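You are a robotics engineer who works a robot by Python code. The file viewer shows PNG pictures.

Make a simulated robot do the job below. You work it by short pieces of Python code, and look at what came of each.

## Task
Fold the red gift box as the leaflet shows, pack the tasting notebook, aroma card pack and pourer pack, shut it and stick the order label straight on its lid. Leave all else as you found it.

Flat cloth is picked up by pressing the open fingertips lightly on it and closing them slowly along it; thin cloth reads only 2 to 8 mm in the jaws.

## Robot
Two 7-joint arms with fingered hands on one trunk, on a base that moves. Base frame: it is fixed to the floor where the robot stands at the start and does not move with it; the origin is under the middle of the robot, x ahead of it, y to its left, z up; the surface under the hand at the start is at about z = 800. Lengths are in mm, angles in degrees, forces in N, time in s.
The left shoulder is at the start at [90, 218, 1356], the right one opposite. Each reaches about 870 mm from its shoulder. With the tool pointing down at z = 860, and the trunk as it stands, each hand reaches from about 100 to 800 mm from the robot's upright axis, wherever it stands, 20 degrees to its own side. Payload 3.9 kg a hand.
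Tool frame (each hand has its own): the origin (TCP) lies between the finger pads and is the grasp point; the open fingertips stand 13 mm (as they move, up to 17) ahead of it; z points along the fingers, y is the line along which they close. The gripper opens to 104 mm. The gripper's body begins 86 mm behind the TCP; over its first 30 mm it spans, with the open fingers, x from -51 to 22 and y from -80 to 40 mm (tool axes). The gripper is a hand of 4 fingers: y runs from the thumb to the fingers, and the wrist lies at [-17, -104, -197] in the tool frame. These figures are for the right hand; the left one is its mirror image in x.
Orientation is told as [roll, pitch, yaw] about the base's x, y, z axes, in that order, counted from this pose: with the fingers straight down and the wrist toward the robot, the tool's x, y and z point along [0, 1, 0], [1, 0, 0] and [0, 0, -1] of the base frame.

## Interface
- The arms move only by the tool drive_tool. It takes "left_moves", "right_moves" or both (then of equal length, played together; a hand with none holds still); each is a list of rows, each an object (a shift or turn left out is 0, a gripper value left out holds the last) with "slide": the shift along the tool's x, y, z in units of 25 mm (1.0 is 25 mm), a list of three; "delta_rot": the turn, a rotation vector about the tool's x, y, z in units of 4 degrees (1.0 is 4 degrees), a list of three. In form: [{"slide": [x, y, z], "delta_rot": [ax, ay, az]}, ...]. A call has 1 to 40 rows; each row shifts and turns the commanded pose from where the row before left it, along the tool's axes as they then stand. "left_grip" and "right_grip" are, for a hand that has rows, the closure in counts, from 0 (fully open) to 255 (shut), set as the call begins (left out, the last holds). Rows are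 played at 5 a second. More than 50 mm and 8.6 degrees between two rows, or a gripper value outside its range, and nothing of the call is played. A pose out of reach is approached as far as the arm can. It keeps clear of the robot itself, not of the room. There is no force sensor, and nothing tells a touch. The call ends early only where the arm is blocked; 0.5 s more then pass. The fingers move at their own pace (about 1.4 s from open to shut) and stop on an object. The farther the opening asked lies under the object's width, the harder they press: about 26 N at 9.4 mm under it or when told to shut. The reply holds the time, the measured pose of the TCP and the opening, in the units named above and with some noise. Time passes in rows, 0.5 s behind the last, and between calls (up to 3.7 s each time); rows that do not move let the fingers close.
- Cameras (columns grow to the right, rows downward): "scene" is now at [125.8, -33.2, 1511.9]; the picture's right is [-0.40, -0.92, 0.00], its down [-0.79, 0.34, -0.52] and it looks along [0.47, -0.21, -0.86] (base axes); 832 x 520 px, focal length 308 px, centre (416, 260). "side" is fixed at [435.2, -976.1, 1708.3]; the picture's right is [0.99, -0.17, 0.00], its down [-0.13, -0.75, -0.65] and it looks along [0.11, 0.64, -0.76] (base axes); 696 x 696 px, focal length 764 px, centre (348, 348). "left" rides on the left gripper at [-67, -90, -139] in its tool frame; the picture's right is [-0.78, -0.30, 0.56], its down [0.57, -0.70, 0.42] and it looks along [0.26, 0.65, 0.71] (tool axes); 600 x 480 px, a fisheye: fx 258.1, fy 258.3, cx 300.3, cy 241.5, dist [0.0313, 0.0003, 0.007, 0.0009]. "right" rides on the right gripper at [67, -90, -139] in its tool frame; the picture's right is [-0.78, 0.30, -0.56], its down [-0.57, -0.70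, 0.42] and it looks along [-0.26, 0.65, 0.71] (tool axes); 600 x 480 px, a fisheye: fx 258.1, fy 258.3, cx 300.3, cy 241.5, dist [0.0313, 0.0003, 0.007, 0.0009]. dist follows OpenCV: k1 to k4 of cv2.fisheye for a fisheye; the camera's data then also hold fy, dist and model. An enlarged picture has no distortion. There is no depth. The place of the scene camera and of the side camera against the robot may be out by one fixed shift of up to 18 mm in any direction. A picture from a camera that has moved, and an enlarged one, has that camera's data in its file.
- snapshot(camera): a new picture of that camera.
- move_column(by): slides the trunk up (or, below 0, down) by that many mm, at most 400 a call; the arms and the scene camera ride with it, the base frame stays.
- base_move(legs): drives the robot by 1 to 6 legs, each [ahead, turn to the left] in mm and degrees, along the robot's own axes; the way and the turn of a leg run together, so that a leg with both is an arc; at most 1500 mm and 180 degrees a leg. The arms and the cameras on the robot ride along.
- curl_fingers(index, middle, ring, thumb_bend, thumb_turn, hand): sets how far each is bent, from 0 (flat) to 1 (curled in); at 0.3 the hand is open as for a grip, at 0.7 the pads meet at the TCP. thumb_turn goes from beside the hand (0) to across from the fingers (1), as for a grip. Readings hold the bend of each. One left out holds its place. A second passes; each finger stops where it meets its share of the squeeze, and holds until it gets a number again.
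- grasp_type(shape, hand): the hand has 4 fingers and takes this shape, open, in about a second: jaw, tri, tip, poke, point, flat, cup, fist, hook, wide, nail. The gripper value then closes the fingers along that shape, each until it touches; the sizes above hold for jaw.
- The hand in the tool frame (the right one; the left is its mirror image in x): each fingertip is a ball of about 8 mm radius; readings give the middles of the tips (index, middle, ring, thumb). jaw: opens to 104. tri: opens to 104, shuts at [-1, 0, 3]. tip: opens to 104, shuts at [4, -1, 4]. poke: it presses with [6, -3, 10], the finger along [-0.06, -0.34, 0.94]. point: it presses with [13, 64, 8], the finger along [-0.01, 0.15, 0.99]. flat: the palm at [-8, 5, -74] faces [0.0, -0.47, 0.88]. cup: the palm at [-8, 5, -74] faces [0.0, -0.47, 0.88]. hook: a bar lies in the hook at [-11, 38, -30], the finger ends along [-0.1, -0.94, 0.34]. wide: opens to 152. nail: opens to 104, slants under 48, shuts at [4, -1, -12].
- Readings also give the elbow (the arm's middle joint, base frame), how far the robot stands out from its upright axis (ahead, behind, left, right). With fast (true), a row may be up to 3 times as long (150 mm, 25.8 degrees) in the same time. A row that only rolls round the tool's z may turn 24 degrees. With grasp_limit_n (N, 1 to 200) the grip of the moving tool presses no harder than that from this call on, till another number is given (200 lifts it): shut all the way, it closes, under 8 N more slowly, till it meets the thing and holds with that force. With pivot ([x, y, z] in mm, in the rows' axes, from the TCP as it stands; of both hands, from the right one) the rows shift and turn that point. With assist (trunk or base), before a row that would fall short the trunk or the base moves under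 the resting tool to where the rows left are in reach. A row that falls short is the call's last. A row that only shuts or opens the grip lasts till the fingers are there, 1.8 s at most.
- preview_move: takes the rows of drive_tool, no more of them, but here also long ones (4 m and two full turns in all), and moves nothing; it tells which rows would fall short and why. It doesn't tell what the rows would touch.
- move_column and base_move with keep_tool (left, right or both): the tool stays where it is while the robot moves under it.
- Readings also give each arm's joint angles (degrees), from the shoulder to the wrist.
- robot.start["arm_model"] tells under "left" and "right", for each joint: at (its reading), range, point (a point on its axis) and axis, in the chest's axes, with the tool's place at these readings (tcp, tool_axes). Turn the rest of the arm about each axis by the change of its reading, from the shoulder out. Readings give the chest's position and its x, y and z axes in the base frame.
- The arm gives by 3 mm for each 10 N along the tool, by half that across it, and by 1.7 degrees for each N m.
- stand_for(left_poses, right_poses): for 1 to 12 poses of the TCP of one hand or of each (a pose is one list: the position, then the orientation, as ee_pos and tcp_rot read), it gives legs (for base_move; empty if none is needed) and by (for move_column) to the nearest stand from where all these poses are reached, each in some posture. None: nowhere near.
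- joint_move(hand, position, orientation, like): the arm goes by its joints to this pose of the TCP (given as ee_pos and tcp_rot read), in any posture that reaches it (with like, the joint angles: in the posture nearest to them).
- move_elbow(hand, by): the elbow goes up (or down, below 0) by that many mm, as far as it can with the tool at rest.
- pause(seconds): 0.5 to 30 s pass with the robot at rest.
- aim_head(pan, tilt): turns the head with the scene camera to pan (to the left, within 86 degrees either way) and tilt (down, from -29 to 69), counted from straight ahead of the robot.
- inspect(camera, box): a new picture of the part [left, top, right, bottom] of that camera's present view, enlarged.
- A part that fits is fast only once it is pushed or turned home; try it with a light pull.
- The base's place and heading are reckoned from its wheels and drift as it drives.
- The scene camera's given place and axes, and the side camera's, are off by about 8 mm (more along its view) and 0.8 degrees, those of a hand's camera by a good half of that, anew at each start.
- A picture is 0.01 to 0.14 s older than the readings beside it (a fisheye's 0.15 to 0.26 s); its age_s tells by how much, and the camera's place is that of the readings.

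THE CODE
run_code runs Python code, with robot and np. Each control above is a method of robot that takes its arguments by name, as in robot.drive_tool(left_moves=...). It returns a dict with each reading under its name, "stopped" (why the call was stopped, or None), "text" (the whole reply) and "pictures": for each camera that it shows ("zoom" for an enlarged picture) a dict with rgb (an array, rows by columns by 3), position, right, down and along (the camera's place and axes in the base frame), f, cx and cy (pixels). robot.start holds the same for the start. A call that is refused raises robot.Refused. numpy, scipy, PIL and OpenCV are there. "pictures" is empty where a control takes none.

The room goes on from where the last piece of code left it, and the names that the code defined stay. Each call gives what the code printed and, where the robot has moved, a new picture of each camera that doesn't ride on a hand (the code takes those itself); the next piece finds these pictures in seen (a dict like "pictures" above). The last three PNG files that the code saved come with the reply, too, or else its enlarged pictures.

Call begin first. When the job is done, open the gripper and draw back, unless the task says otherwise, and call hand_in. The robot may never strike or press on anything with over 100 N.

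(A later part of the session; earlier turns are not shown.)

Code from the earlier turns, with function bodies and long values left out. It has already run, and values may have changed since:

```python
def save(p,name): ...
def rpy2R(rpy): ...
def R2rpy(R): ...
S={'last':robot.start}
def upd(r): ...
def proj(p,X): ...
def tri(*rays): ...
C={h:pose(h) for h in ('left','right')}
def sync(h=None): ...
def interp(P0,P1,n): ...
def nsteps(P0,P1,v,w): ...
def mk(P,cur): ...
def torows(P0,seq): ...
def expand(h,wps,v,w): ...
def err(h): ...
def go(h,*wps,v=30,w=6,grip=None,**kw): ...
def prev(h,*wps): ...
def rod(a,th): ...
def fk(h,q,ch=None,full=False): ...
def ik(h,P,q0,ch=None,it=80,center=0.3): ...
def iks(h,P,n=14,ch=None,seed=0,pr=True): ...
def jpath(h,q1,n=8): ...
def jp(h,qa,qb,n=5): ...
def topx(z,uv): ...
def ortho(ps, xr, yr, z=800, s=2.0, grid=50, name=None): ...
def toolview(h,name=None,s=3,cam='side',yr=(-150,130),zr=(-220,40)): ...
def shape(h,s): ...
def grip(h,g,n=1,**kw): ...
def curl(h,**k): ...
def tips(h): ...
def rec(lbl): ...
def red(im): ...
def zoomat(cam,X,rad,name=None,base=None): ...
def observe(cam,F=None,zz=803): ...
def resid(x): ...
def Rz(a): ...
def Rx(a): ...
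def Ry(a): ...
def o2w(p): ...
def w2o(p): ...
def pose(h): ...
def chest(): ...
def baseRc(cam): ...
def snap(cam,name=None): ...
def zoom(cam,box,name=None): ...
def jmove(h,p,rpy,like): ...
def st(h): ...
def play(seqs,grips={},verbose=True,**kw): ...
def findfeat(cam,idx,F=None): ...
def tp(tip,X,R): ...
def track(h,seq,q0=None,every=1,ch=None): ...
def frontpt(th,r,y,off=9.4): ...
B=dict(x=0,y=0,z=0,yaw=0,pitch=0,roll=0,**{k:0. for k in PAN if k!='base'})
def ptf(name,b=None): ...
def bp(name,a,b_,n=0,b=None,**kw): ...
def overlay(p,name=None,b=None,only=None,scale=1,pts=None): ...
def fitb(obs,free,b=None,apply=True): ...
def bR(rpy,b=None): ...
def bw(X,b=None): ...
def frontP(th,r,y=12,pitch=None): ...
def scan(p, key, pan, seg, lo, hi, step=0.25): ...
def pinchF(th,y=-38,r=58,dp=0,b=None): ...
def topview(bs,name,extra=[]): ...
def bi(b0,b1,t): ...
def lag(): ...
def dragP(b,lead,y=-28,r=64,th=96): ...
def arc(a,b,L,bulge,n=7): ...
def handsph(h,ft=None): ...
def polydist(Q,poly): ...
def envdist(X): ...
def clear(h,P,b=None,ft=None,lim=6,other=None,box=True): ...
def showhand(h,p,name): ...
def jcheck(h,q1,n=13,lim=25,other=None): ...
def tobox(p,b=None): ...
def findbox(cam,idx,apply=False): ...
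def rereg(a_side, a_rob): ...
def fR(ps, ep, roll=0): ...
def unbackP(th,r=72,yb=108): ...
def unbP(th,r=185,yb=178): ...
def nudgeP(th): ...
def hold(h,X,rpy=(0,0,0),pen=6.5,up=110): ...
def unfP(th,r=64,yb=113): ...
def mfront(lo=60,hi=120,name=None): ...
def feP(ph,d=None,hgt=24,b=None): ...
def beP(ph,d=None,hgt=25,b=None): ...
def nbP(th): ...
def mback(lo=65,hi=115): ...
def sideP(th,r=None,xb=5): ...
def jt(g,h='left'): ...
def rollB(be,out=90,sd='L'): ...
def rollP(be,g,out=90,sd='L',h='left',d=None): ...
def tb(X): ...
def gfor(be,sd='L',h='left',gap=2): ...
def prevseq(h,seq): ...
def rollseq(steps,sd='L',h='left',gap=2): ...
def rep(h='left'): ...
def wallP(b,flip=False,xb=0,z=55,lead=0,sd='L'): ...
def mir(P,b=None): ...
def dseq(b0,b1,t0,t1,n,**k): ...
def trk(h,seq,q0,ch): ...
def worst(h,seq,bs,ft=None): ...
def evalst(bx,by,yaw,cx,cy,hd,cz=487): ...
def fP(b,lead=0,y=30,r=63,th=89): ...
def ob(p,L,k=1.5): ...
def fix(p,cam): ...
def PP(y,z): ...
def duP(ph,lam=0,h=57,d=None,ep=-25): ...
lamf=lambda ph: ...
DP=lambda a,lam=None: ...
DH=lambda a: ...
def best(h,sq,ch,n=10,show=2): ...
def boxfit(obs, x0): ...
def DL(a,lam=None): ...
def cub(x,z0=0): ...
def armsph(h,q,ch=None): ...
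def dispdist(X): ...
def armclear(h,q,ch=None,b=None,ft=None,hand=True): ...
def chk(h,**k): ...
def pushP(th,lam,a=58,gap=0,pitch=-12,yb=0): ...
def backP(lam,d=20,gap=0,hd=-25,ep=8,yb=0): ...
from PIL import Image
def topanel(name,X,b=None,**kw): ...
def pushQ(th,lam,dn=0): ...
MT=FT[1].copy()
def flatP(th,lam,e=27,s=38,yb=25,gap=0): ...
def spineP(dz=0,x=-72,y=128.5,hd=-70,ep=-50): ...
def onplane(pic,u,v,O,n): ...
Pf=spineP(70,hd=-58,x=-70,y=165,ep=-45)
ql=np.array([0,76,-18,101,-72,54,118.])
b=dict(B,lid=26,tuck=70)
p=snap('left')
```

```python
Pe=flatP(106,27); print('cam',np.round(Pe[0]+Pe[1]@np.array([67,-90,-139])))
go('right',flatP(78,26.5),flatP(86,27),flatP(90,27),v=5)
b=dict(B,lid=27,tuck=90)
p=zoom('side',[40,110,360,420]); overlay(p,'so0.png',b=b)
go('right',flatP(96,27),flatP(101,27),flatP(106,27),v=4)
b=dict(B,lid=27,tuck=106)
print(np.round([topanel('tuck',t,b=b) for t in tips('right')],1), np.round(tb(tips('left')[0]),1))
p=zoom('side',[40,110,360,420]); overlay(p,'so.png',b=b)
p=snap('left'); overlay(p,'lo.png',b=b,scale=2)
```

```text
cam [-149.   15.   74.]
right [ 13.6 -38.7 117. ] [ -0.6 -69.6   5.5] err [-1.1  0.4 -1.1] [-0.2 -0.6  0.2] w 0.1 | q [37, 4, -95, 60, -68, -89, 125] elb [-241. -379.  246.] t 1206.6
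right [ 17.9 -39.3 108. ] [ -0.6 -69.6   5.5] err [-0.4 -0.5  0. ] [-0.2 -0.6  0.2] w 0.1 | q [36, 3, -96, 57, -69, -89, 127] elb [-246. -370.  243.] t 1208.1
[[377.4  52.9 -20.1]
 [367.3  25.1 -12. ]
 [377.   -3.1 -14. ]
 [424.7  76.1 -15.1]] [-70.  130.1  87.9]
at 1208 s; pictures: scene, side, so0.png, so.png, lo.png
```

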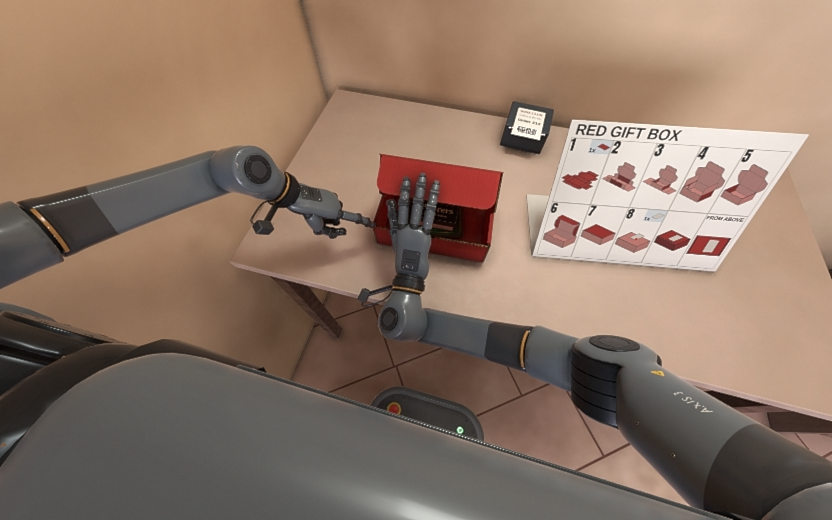

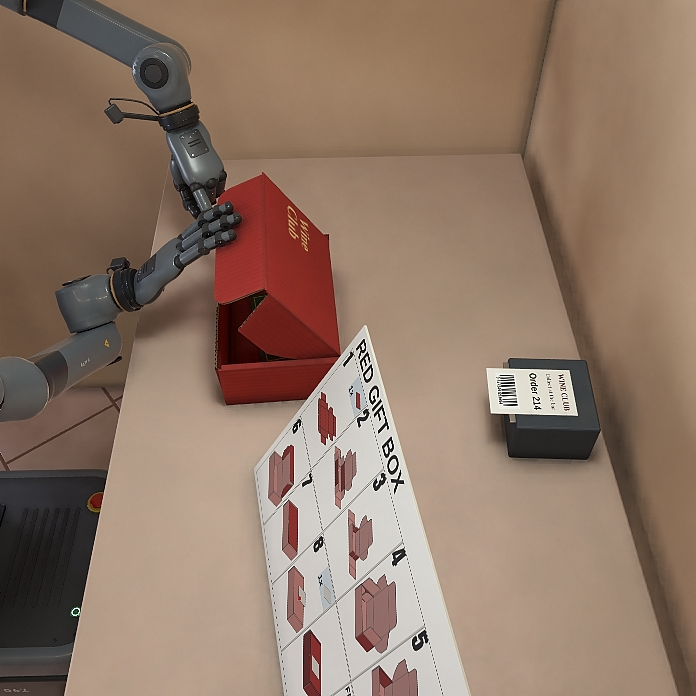

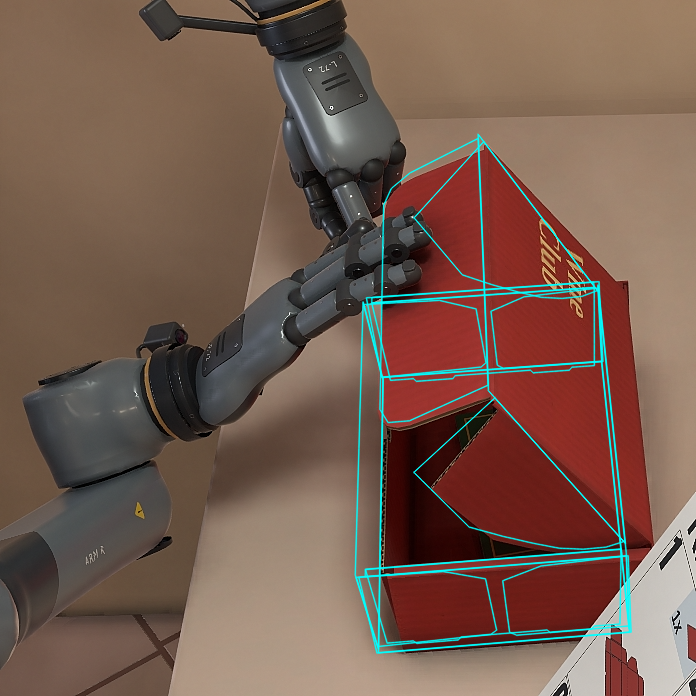

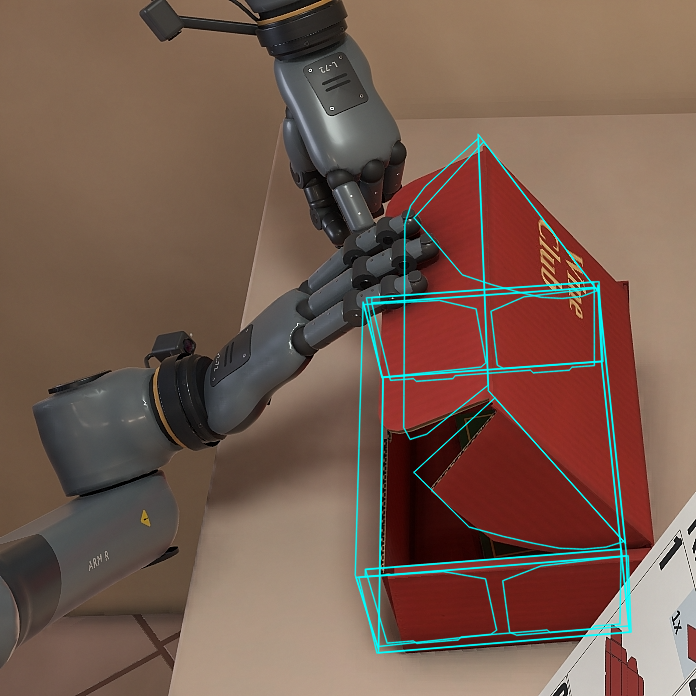

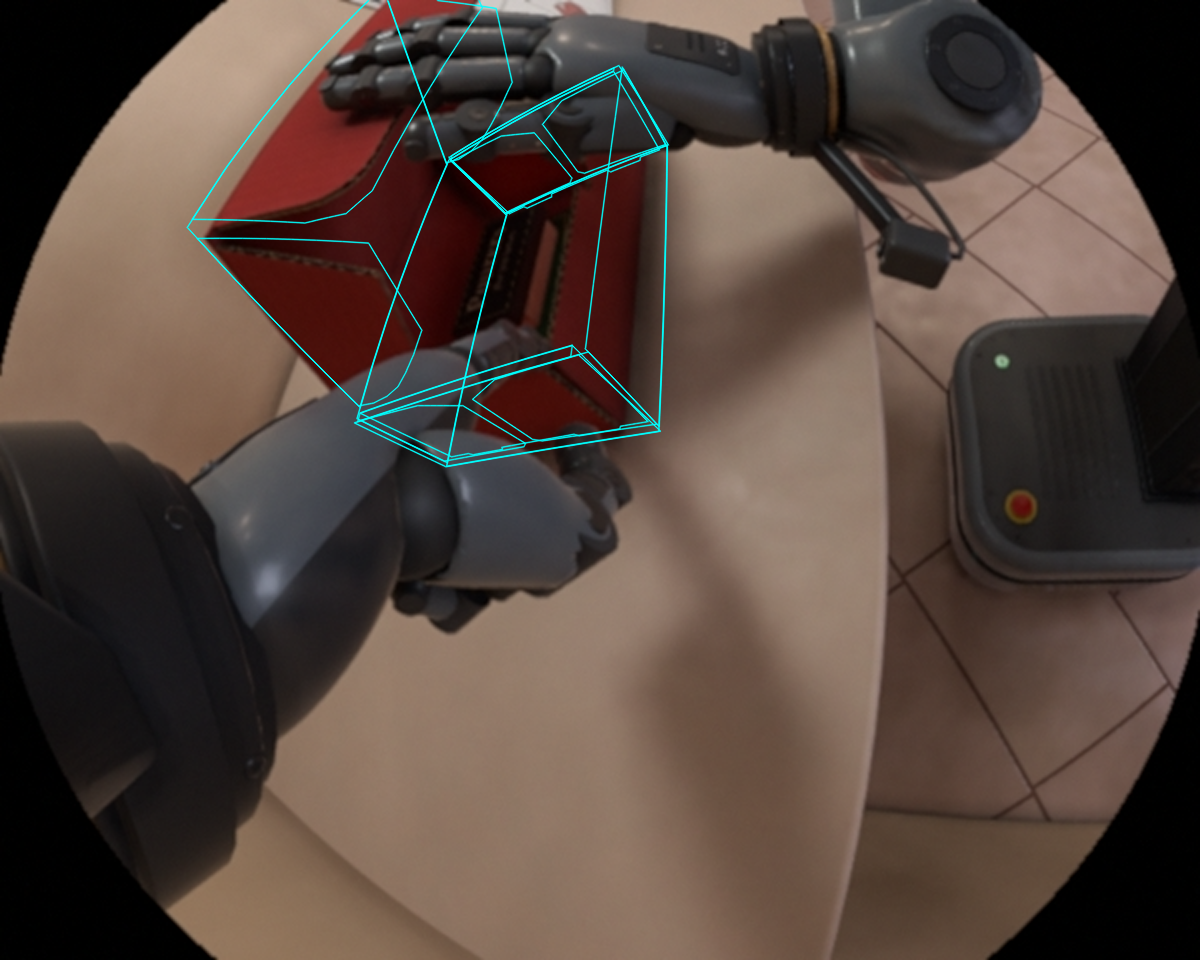

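```python
P=C['left']
go('left',(P[0]+np.array([-5,12,18]),P[1]),v=6)
go('left',(P[0]+np.array([20,70,75]),rpy2R([0,0,-55])),v=18)
shape('left','jaw'); r=robot.pause(seconds=1.5); upd(r)
pz1=zoom('side',[170,140,390,420]); save(pz1,'z1.png')
pl=snap('left'); Image.fromarray(pl['rgb']).resize((1200,960),Image.LANCZOS).save('l2.png')
pr=snap('right'); Image.fromarray(pr['rgb']).resize((1200,960),Image.LANCZOS).save('r2.png')
```

```text
left [-63.1 153.2  96.5] [  0.1   8.3 -53.3] err [-0.   1.1  0.7] [ 0.3  0.1 -0. ] w 50.2 | q [-2, 81, -24, 100, -80, 46, 126] elb [-399.  327.  426.] t 1209.4
left [-37.4 211.5 151.8] [  0.5   0.  -55.3] err [ 0.7  1.4 -1. ] [ 0.3 -0.4 -0.3] w 50.2 | q [-9, 82, -12, 92, -62, 53, 107] elb [-417.  328.  432.] t 1210.9
at 1214 s; pictures: scene, side, z1.png, l2.png, r2.png
```

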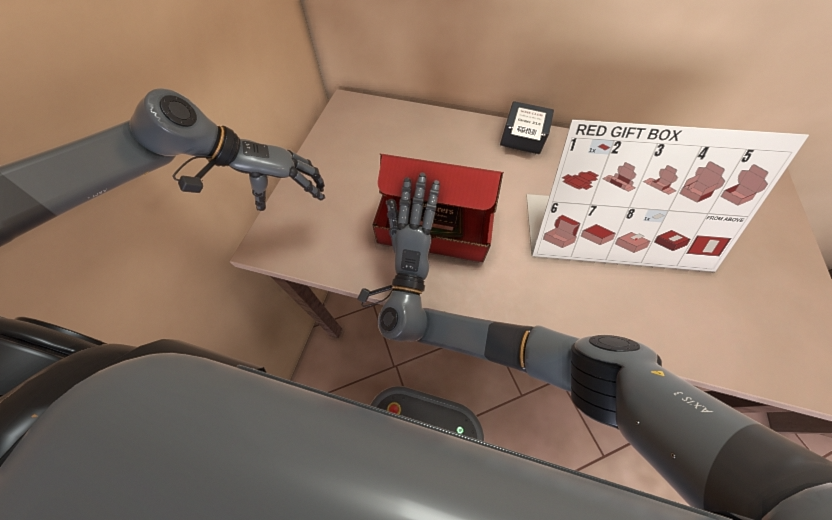

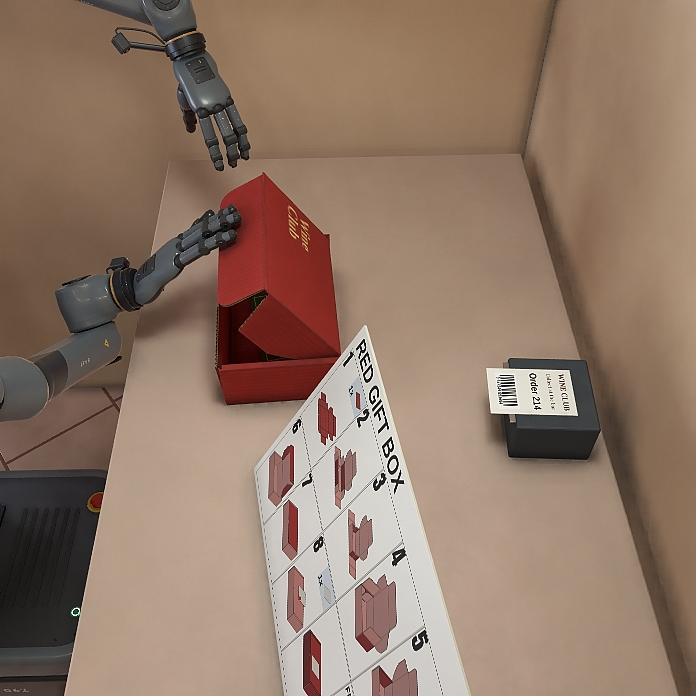

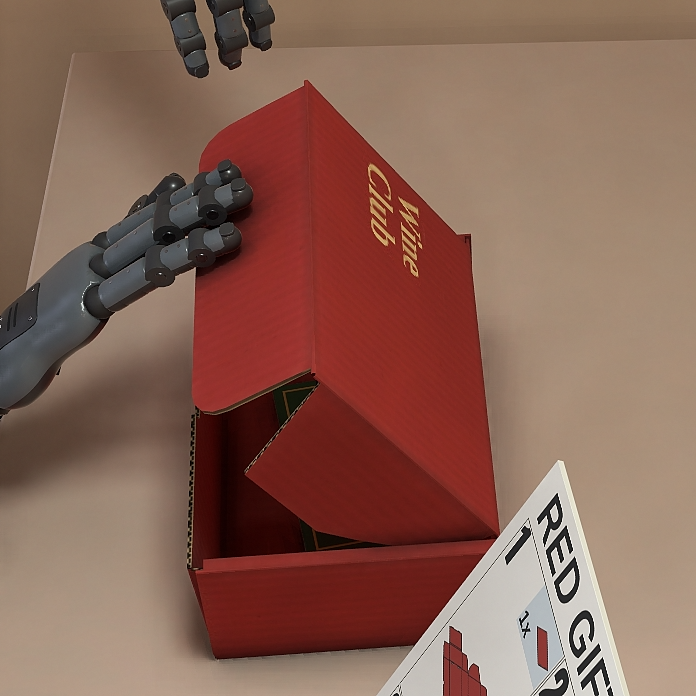

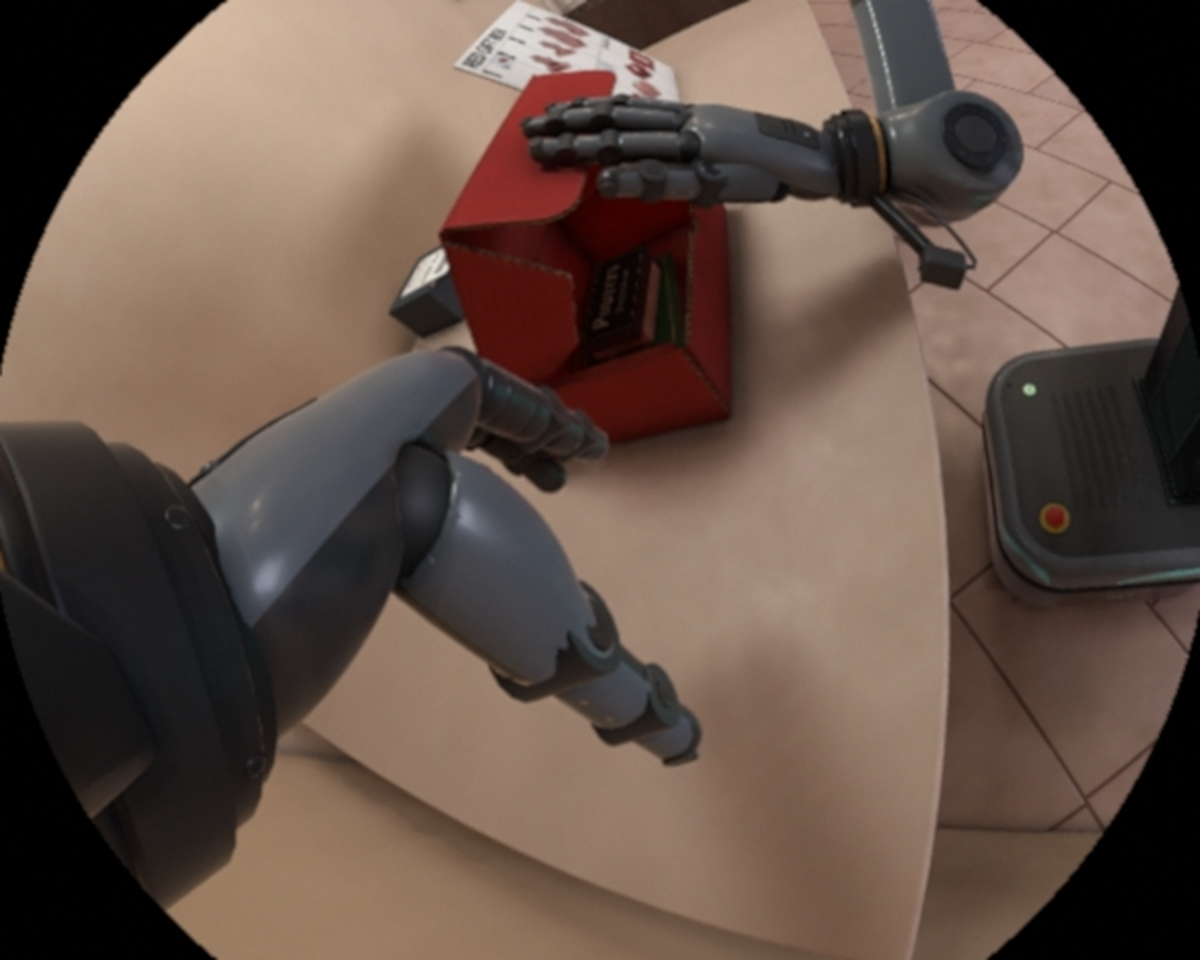

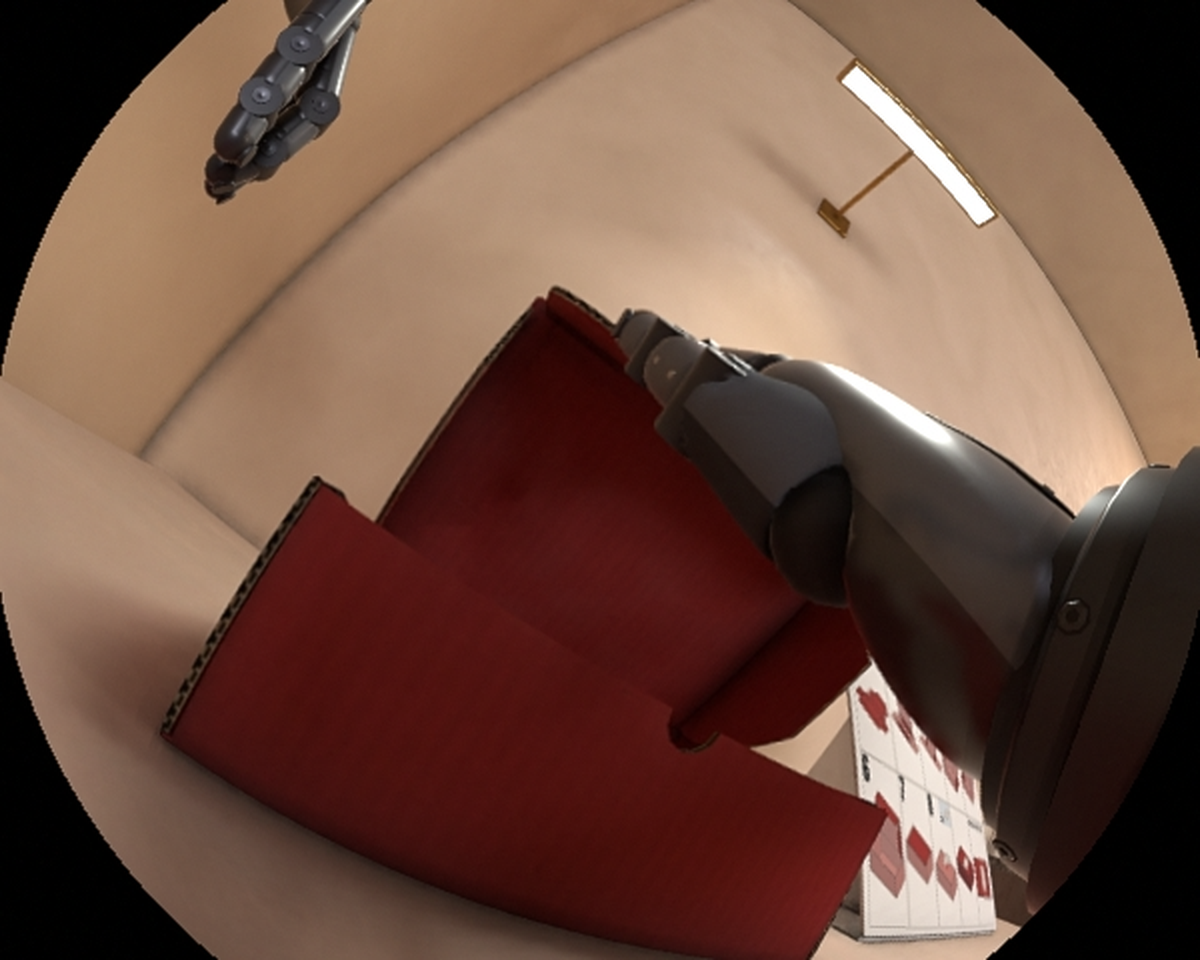

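```python
o=ob(pz1,[((215,657),('outR',-85.5,-131,-1.4)),((196,575),('outR',-85.5,-213,-1.4)),((190,568),('front',-165.5,-128,0)),((246,473),('duR',299,-192.5,0)),((317,381),('duR',324,-120,0)),((315,373),('lid',331,-120,0)),((307,81),('lid',331,120,0)),((470,235),('back',166,128,-1.4)),((216,414),('tuck',385,-115.5,0)),((194,399),('tuck',406,-95,0))],k=1)
o+=ob(pl,[((729,417),('front',-84.5,128,-1.4)),((441,236),('lid',331,120,0)),((573,276),('duL',299,192.5,0)),((686,344),('front',-165.5,128,0)),((533,76),('lid',331,-120,0)),((549,221),('tuck',385,115.5,0)),((582,192),('tuck',406,95,0))],k=2)
o+=ob(pr,[((169,738),('front',-84.5,128,-1.4)),((324,484),('front',-165.5,128,-1.4)),((884,813),('front',-165.5,-128,-1.4))],k=2)
B.update(lid=33,tuck=83,x=80); fitb(o,['x','y','yaw','lid','tuck','front','duR','duL'])
print(np.round([topanel('tuck',t) for t in tips('right')],1))
p_,R_=pose('left'); JL=(tips('left')-p_)@R_; print(np.round(JL,1))
def stopP(gap=0,y=62,z=55,yaw=-65,pitch=0):
    R=Rz(B['yaw'])@rpy2R([0,pitch,yaw]); X=bw([85.9+9+gap,y,z]); return (X-R@JL[0],R)
for yw,pt in ((-55,0),(-65,0),(-75,0),(-65,-12)):
    P=stopP(yaw=yw,pitch=pt); q,e,m,pts=ik('left',P,np.array(S['last']['left_joint angles']))
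    print(yw,pt,np.round(P[0]),np.round(q),round(e,1),round(m),np.round(pts[[3,-1]]).tolist(),clear('left',P,lim=20))
```

```text
{'x': 86.0, 'y': -71.3, 'yaw': 4.1, 'lid': 34.6, 'tuck': 81.4, 'front': 87.6, 'duR': 88.8, 'duL': 95.9} res [1.4 1.2 1.5 0.1 3.1 2.3 1.8 2.4 4.2 3.3 4.7 1.7 2.  2.6 2.9 6.1 3.5 0.8 0.4 2.5]
[[377.4  54.2 -10.9]
 [366.8  27.  -12.4]
 [376.   -1.3  -9.6]
 [423.1  77.5   1.1]]
[[-12.2  58.6   3.2]
 [ 10.9  60.2   4. ]
 [ 34.9  58.4   1.3]
 [  0.3 -60.1   0.6]]
-55 0 [149.  50.  58.] [ 48.  52. -68.  57. -62.  39. 117.] 0.0 55 [[-213.0, 228.0, 377.0], [117.0, 116.0, 211.0]] {'idx/back': -2, 'idxtip/back': 1, 'palm/lid': 6, 'idx/lid': -2, 'th/lid': 8, 'cam/tuck': 14, 'cam/duL': 15, 'palm/duL': 6, 'th/duL': 8}
-65 0 [158.  54.  58.] [ 49.  46. -64.  46. -59.  49. 102.] 0.0 44 [[-198.0, 205.0, 367.0], [138.0, 125.0, 211.0]] {'idx/back': -2, 'idxtip/back': 1, 'palm/lid': 15, 'idx/lid': -2, 'palm/duL': 15}
-75 0 [169.  57.  58.] [ 53.  39. -65.  31. -56.  60.  88.] 0.0 29 [[-175.0, 168.0, 365.0], [161.0, 130.0, 211.0]] {'idx/back': -1, 'idxtip/back': 1, 'idx/lid': -1}
-65 -12 [159.  54.  46.] [ 41.  44. -56.  43. -48.  49.  86.] 0.0 41 [[-218.0, 203.0, 336.0], [124.0, 151.0, 180.0]] {'idx/back': -4, 'idxtip/back': 1, 'palm/lid': 4, 'idx/lid': -4, 'palm/duL': 4, 'idx/duL': 18}
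at 1214 s; pictures: none, as the robot has not moved
```

```python
Ps=stopP(yaw=-67,gap=12)
A1=(np.array([110,190,150.]),Ps[1]); A2=(Ps[0]+np.array([5,70,60]),Ps[1])
sq=expand('left',[A1,A2,Ps],20,5); print([clear('left',P,lim=15) for P in sq[::2]])
go('left',A1,A2,Ps,v=18,w=5)
go('left',stopP(yaw=-67,gap=2),v=3)
print(np.round([tb(t) for t in tips('left')],1))
p=zoom('side',[150,110,400,400]); overlay(p,'so.png')
p=snap('left'); overlay(p,'lo.png',scale=2)
```

```text
[{}, {}, {}, {}, {}, {}, {}, {}, {'idx/back': 13, 'idxtip/back': 15, 'idx/lid': 13}]
left [171.3  56.5  58.9] [  0.3   0.4 -63.1] err [-1.1  0.6  0.7] [ 0.5 -0.1 -0.2] w 103.6 | q [46, 38, -43, 37, -79, 59, 100] elb [-191.  175.  342.] t 1218.5
left [161.7  55.9  58.1] [  0.3   0.3 -63.1] err [-0.7  0.7 -0.1] [ 0.4 -0.1 -0.2] w 103.6 | q [44, 40, -43, 42, -79, 58, 102] elb [-201.  184.  341.] t 1219.8
[[ 96.   62.7  54.5]
 [117.9  70.2  53.8]
 [139.4  81.1  56.7]
 [ 61.6 177.   57.8]]
at 1220 s; pictures: scene, side, so.png, lo.png
```

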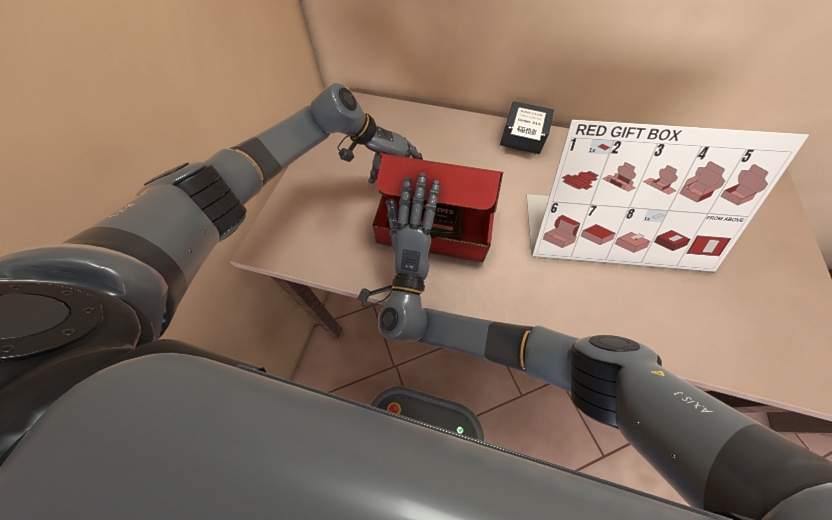

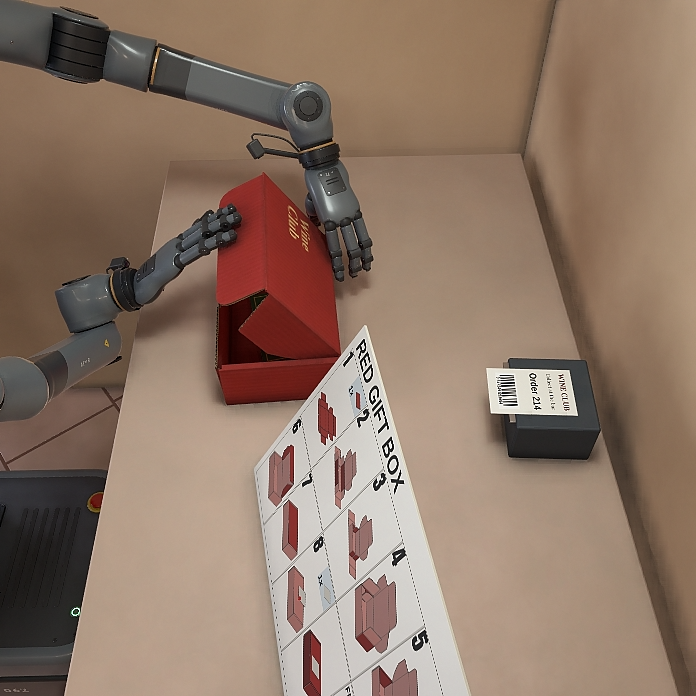

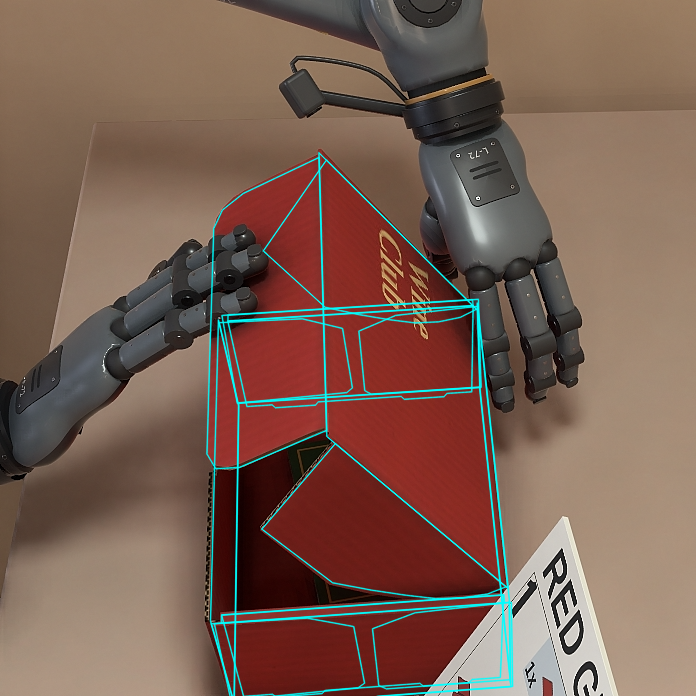

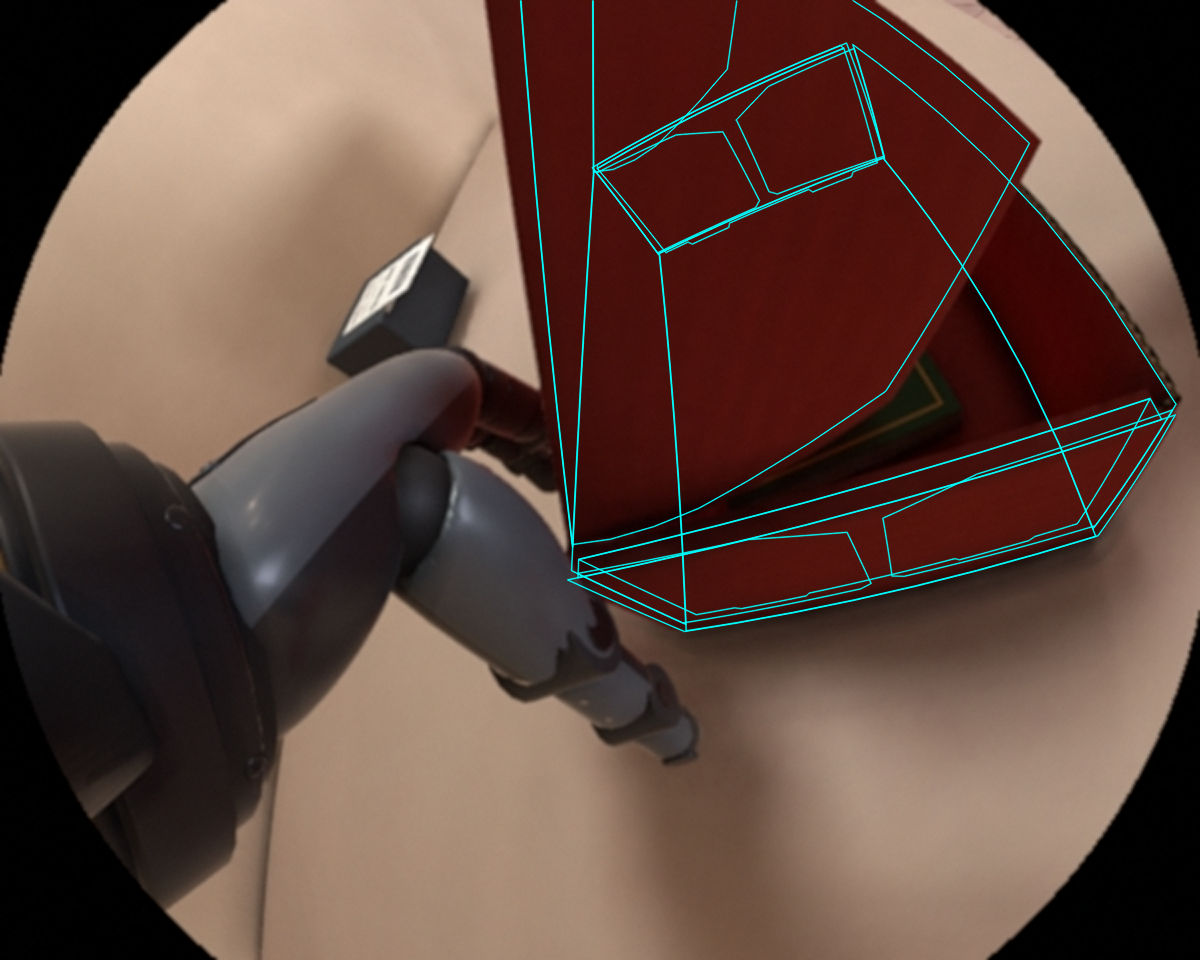

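```python
def tipP(th,lam,a,e,yb=27,n=10.4,dx=0):
    R=fR(B['yaw'],e); X=bp('tuck',331+a,yb,-n,lid=lam,tuck=th)+Rz(B['yaw'])@np.array([dx,0,0])
    return (X-R@MT,R)
print(np.round(topanel('tuck',C['right'][0]+C['right'][1]@MT),1))
go('right',tipP(88,34.6,38,27,n=9.4),tipP(96,34.6,39,26,n=8.5),tipP(105,34.6,40,25,n=8),v=4)
b=dict(B,lid=34.6,tuck=105)
print(np.round([topanel('tuck',t,b=b) for t in tips('right')],1), np.round(tb(tips('left')[0]),1))
p=zoom('side',[150,130,400,420]); overlay(p,'so.png',b=b)
p=snap('right'); overlay(p,'ro.png',b=b,scale=2)
```

```text
[366.8  26.5 -10.3]
right [ 16.8 -39.3  90.4] [ -0.5 -67.7   4.6] err [-2.5 -1.3  0.5] [-0.1 -0.7  0. ] w 96.1 | q [35, 1, -95, 53, -68, -88, 128] elb [-252. -363.  244.] t 1222.0
[[382.9  53.6 -13.1]
 [370.5  26.  -12.6]
 [381.   -1.8 -13.4]
 [427.4  77.5 -23. ]] [96.  62.4 54.2]
at 1222 s; pictures: scene, side, so.png, ro.png
```

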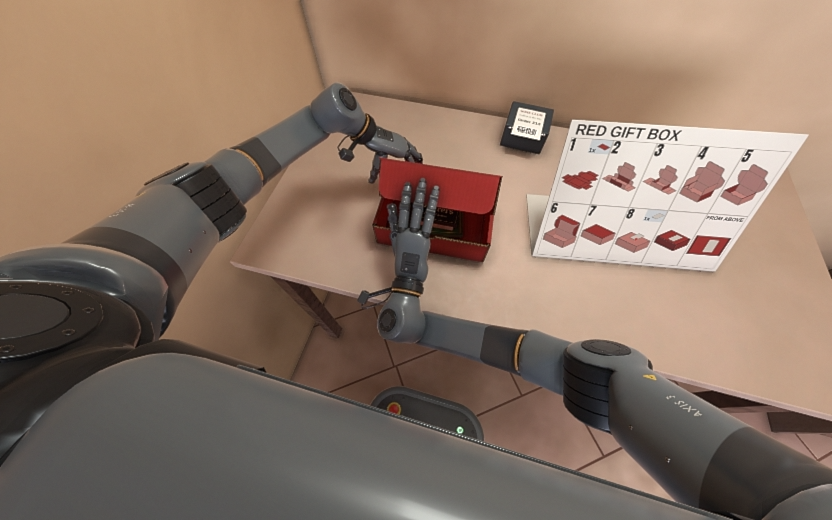

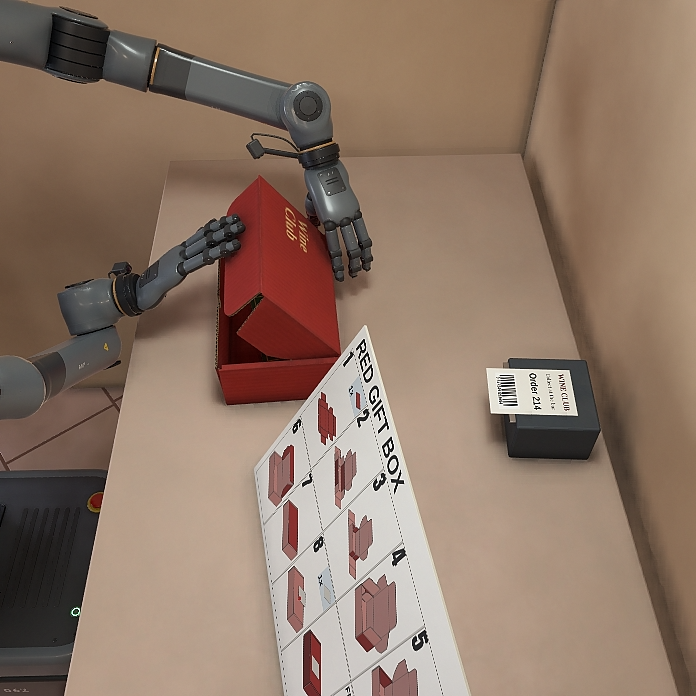

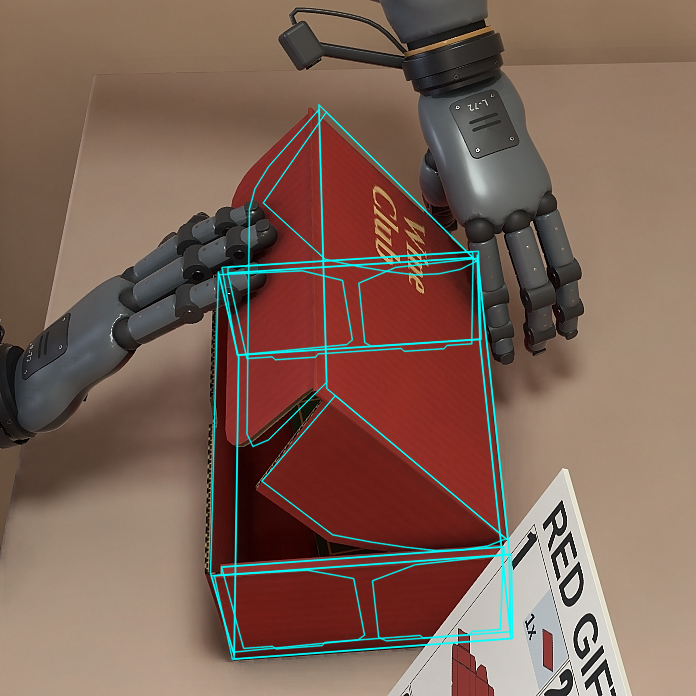

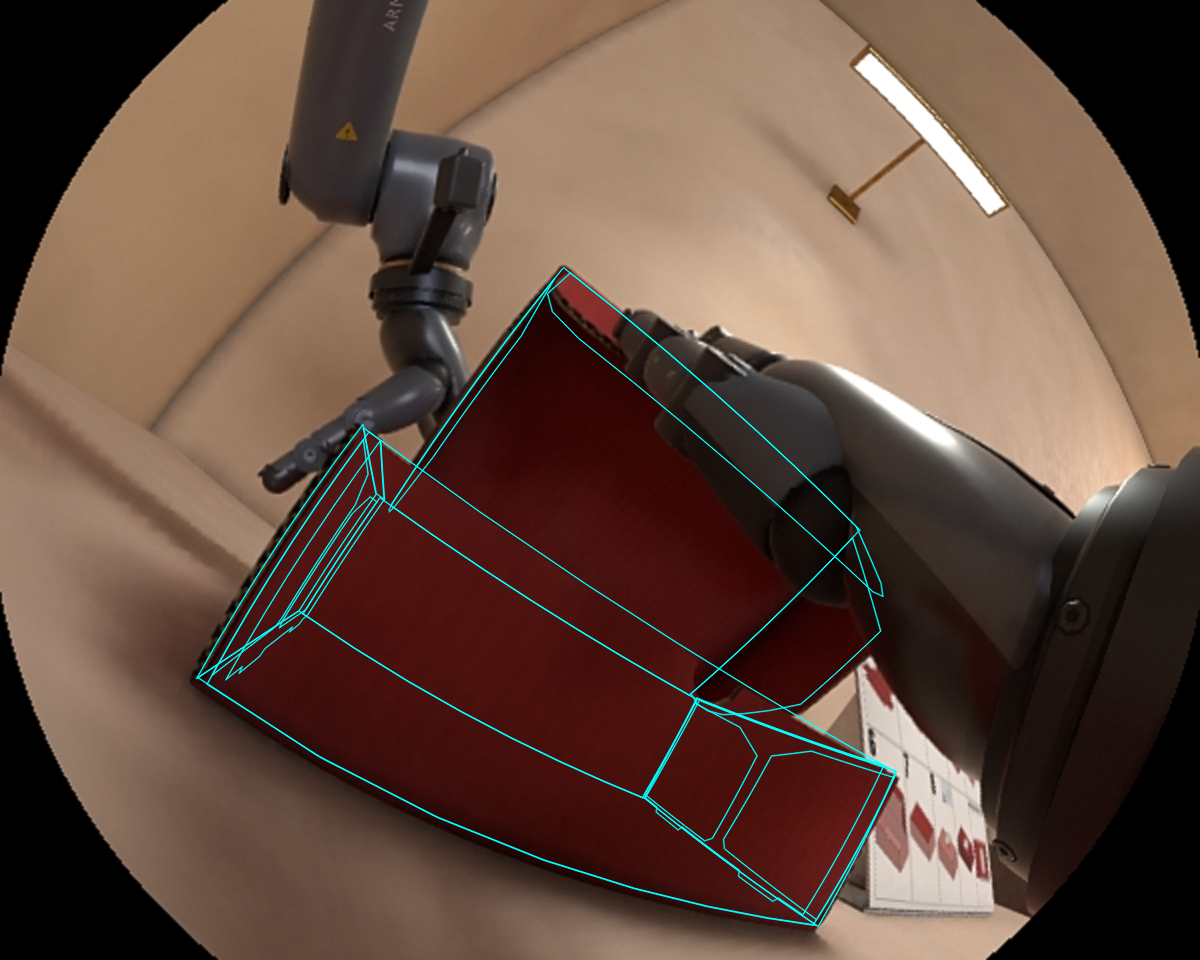

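```python
pz=zoom('side',[190,150,350,380]); save(pz,'z1.png')
```

```text
at 1222 s; pictures: z1.png
```

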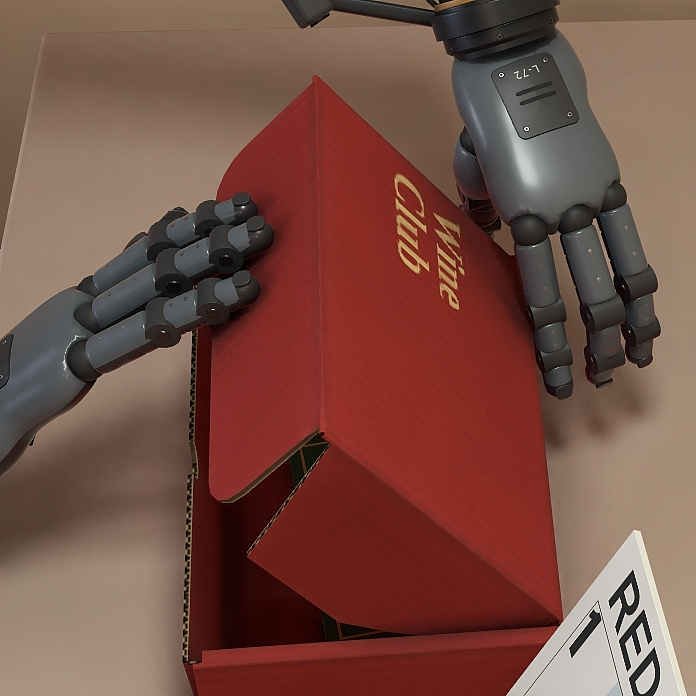

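```python
o=ob(pz,[((185,663),('front',-165.5,-128,0)),((248,556),('duR',299,-192.5,0)),((329,444),('duR',324,-120,0)),((325,434),('lid',331,-120,0)),((316,75),('lid',331,120,0)),((233,501),('tuck',385,-115.5,0)),((211,492),('tuck',406,-95,0)),((216,499),('tuck',400,-109,0)),((562,626),('back',166,-128,-1.4))],k=1)
B.update(lid=37,tuck=96); fitb(o,['lid','tuck'])
print(np.round([topanel('tuck',t) for t in tips('right')],1))
cq=topanel('tuck',C['right'][0]+C['right'][1]@MT); print('cmd',np.round(cq,1))
```

```text
{'lid': 37.2, 'tuck': 96.7} res [2.  0.3 2.  1.9 2.3 3.2 2.5 1.9 4.7]
[[376.4  53.6  -6.9]
 [364.   26.   -7.5]
 [374.5  -1.8  -7.3]
 [421.7  77.5 -12.3]]
cmd [364.1  27.   -3. ]
at 1222 s; pictures: none, as the robot has not moved
```

```python
go('right',tipP(101,38.5,32.5,25,n=3),tipP(106,40,32,24,n=3),v=3)
b=dict(B,lid=40,tuck=106)
p=zoom('side',[190,150,350,380]); overlay(p,'so.png',b=b)
go('right',tipP(96,37,33,24,n=8),tipP(84,33,33,24,n=14),tipP(80,28,45,24,n=30),v=6)
pz=zoom('side',[190,150,350,380]); save(pz,'z1.png')
pr=snap('right'); Image.fromarray(pr['rgb']).resize((1200,960),Image.LANCZOS).save('r2.png')
```

```text
right [ 14.8 -38.5  82.1] [ -0.9 -66.9   5. ] err [-1.9 -0.3  0.8] [-0.3 -0.9  0.1] w 0.0 | q [34, 1, -96, 52, -68, -87, 129] elb [-254. -361.  242.] t 1223.3
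right [ 13.5 -39.3 139.6] [ -1.  -66.1   5. ] err [-0.1 -0.8 -0.5] [-0.4 -0.1 -0. ] w 95.9 | q [37, 7, -93, 69, -66, -89, 118] elb [-235. -391.  251.] t 1226.1
at 1226 s; pictures: scene, side, so.png, z1.png, r2.png
```

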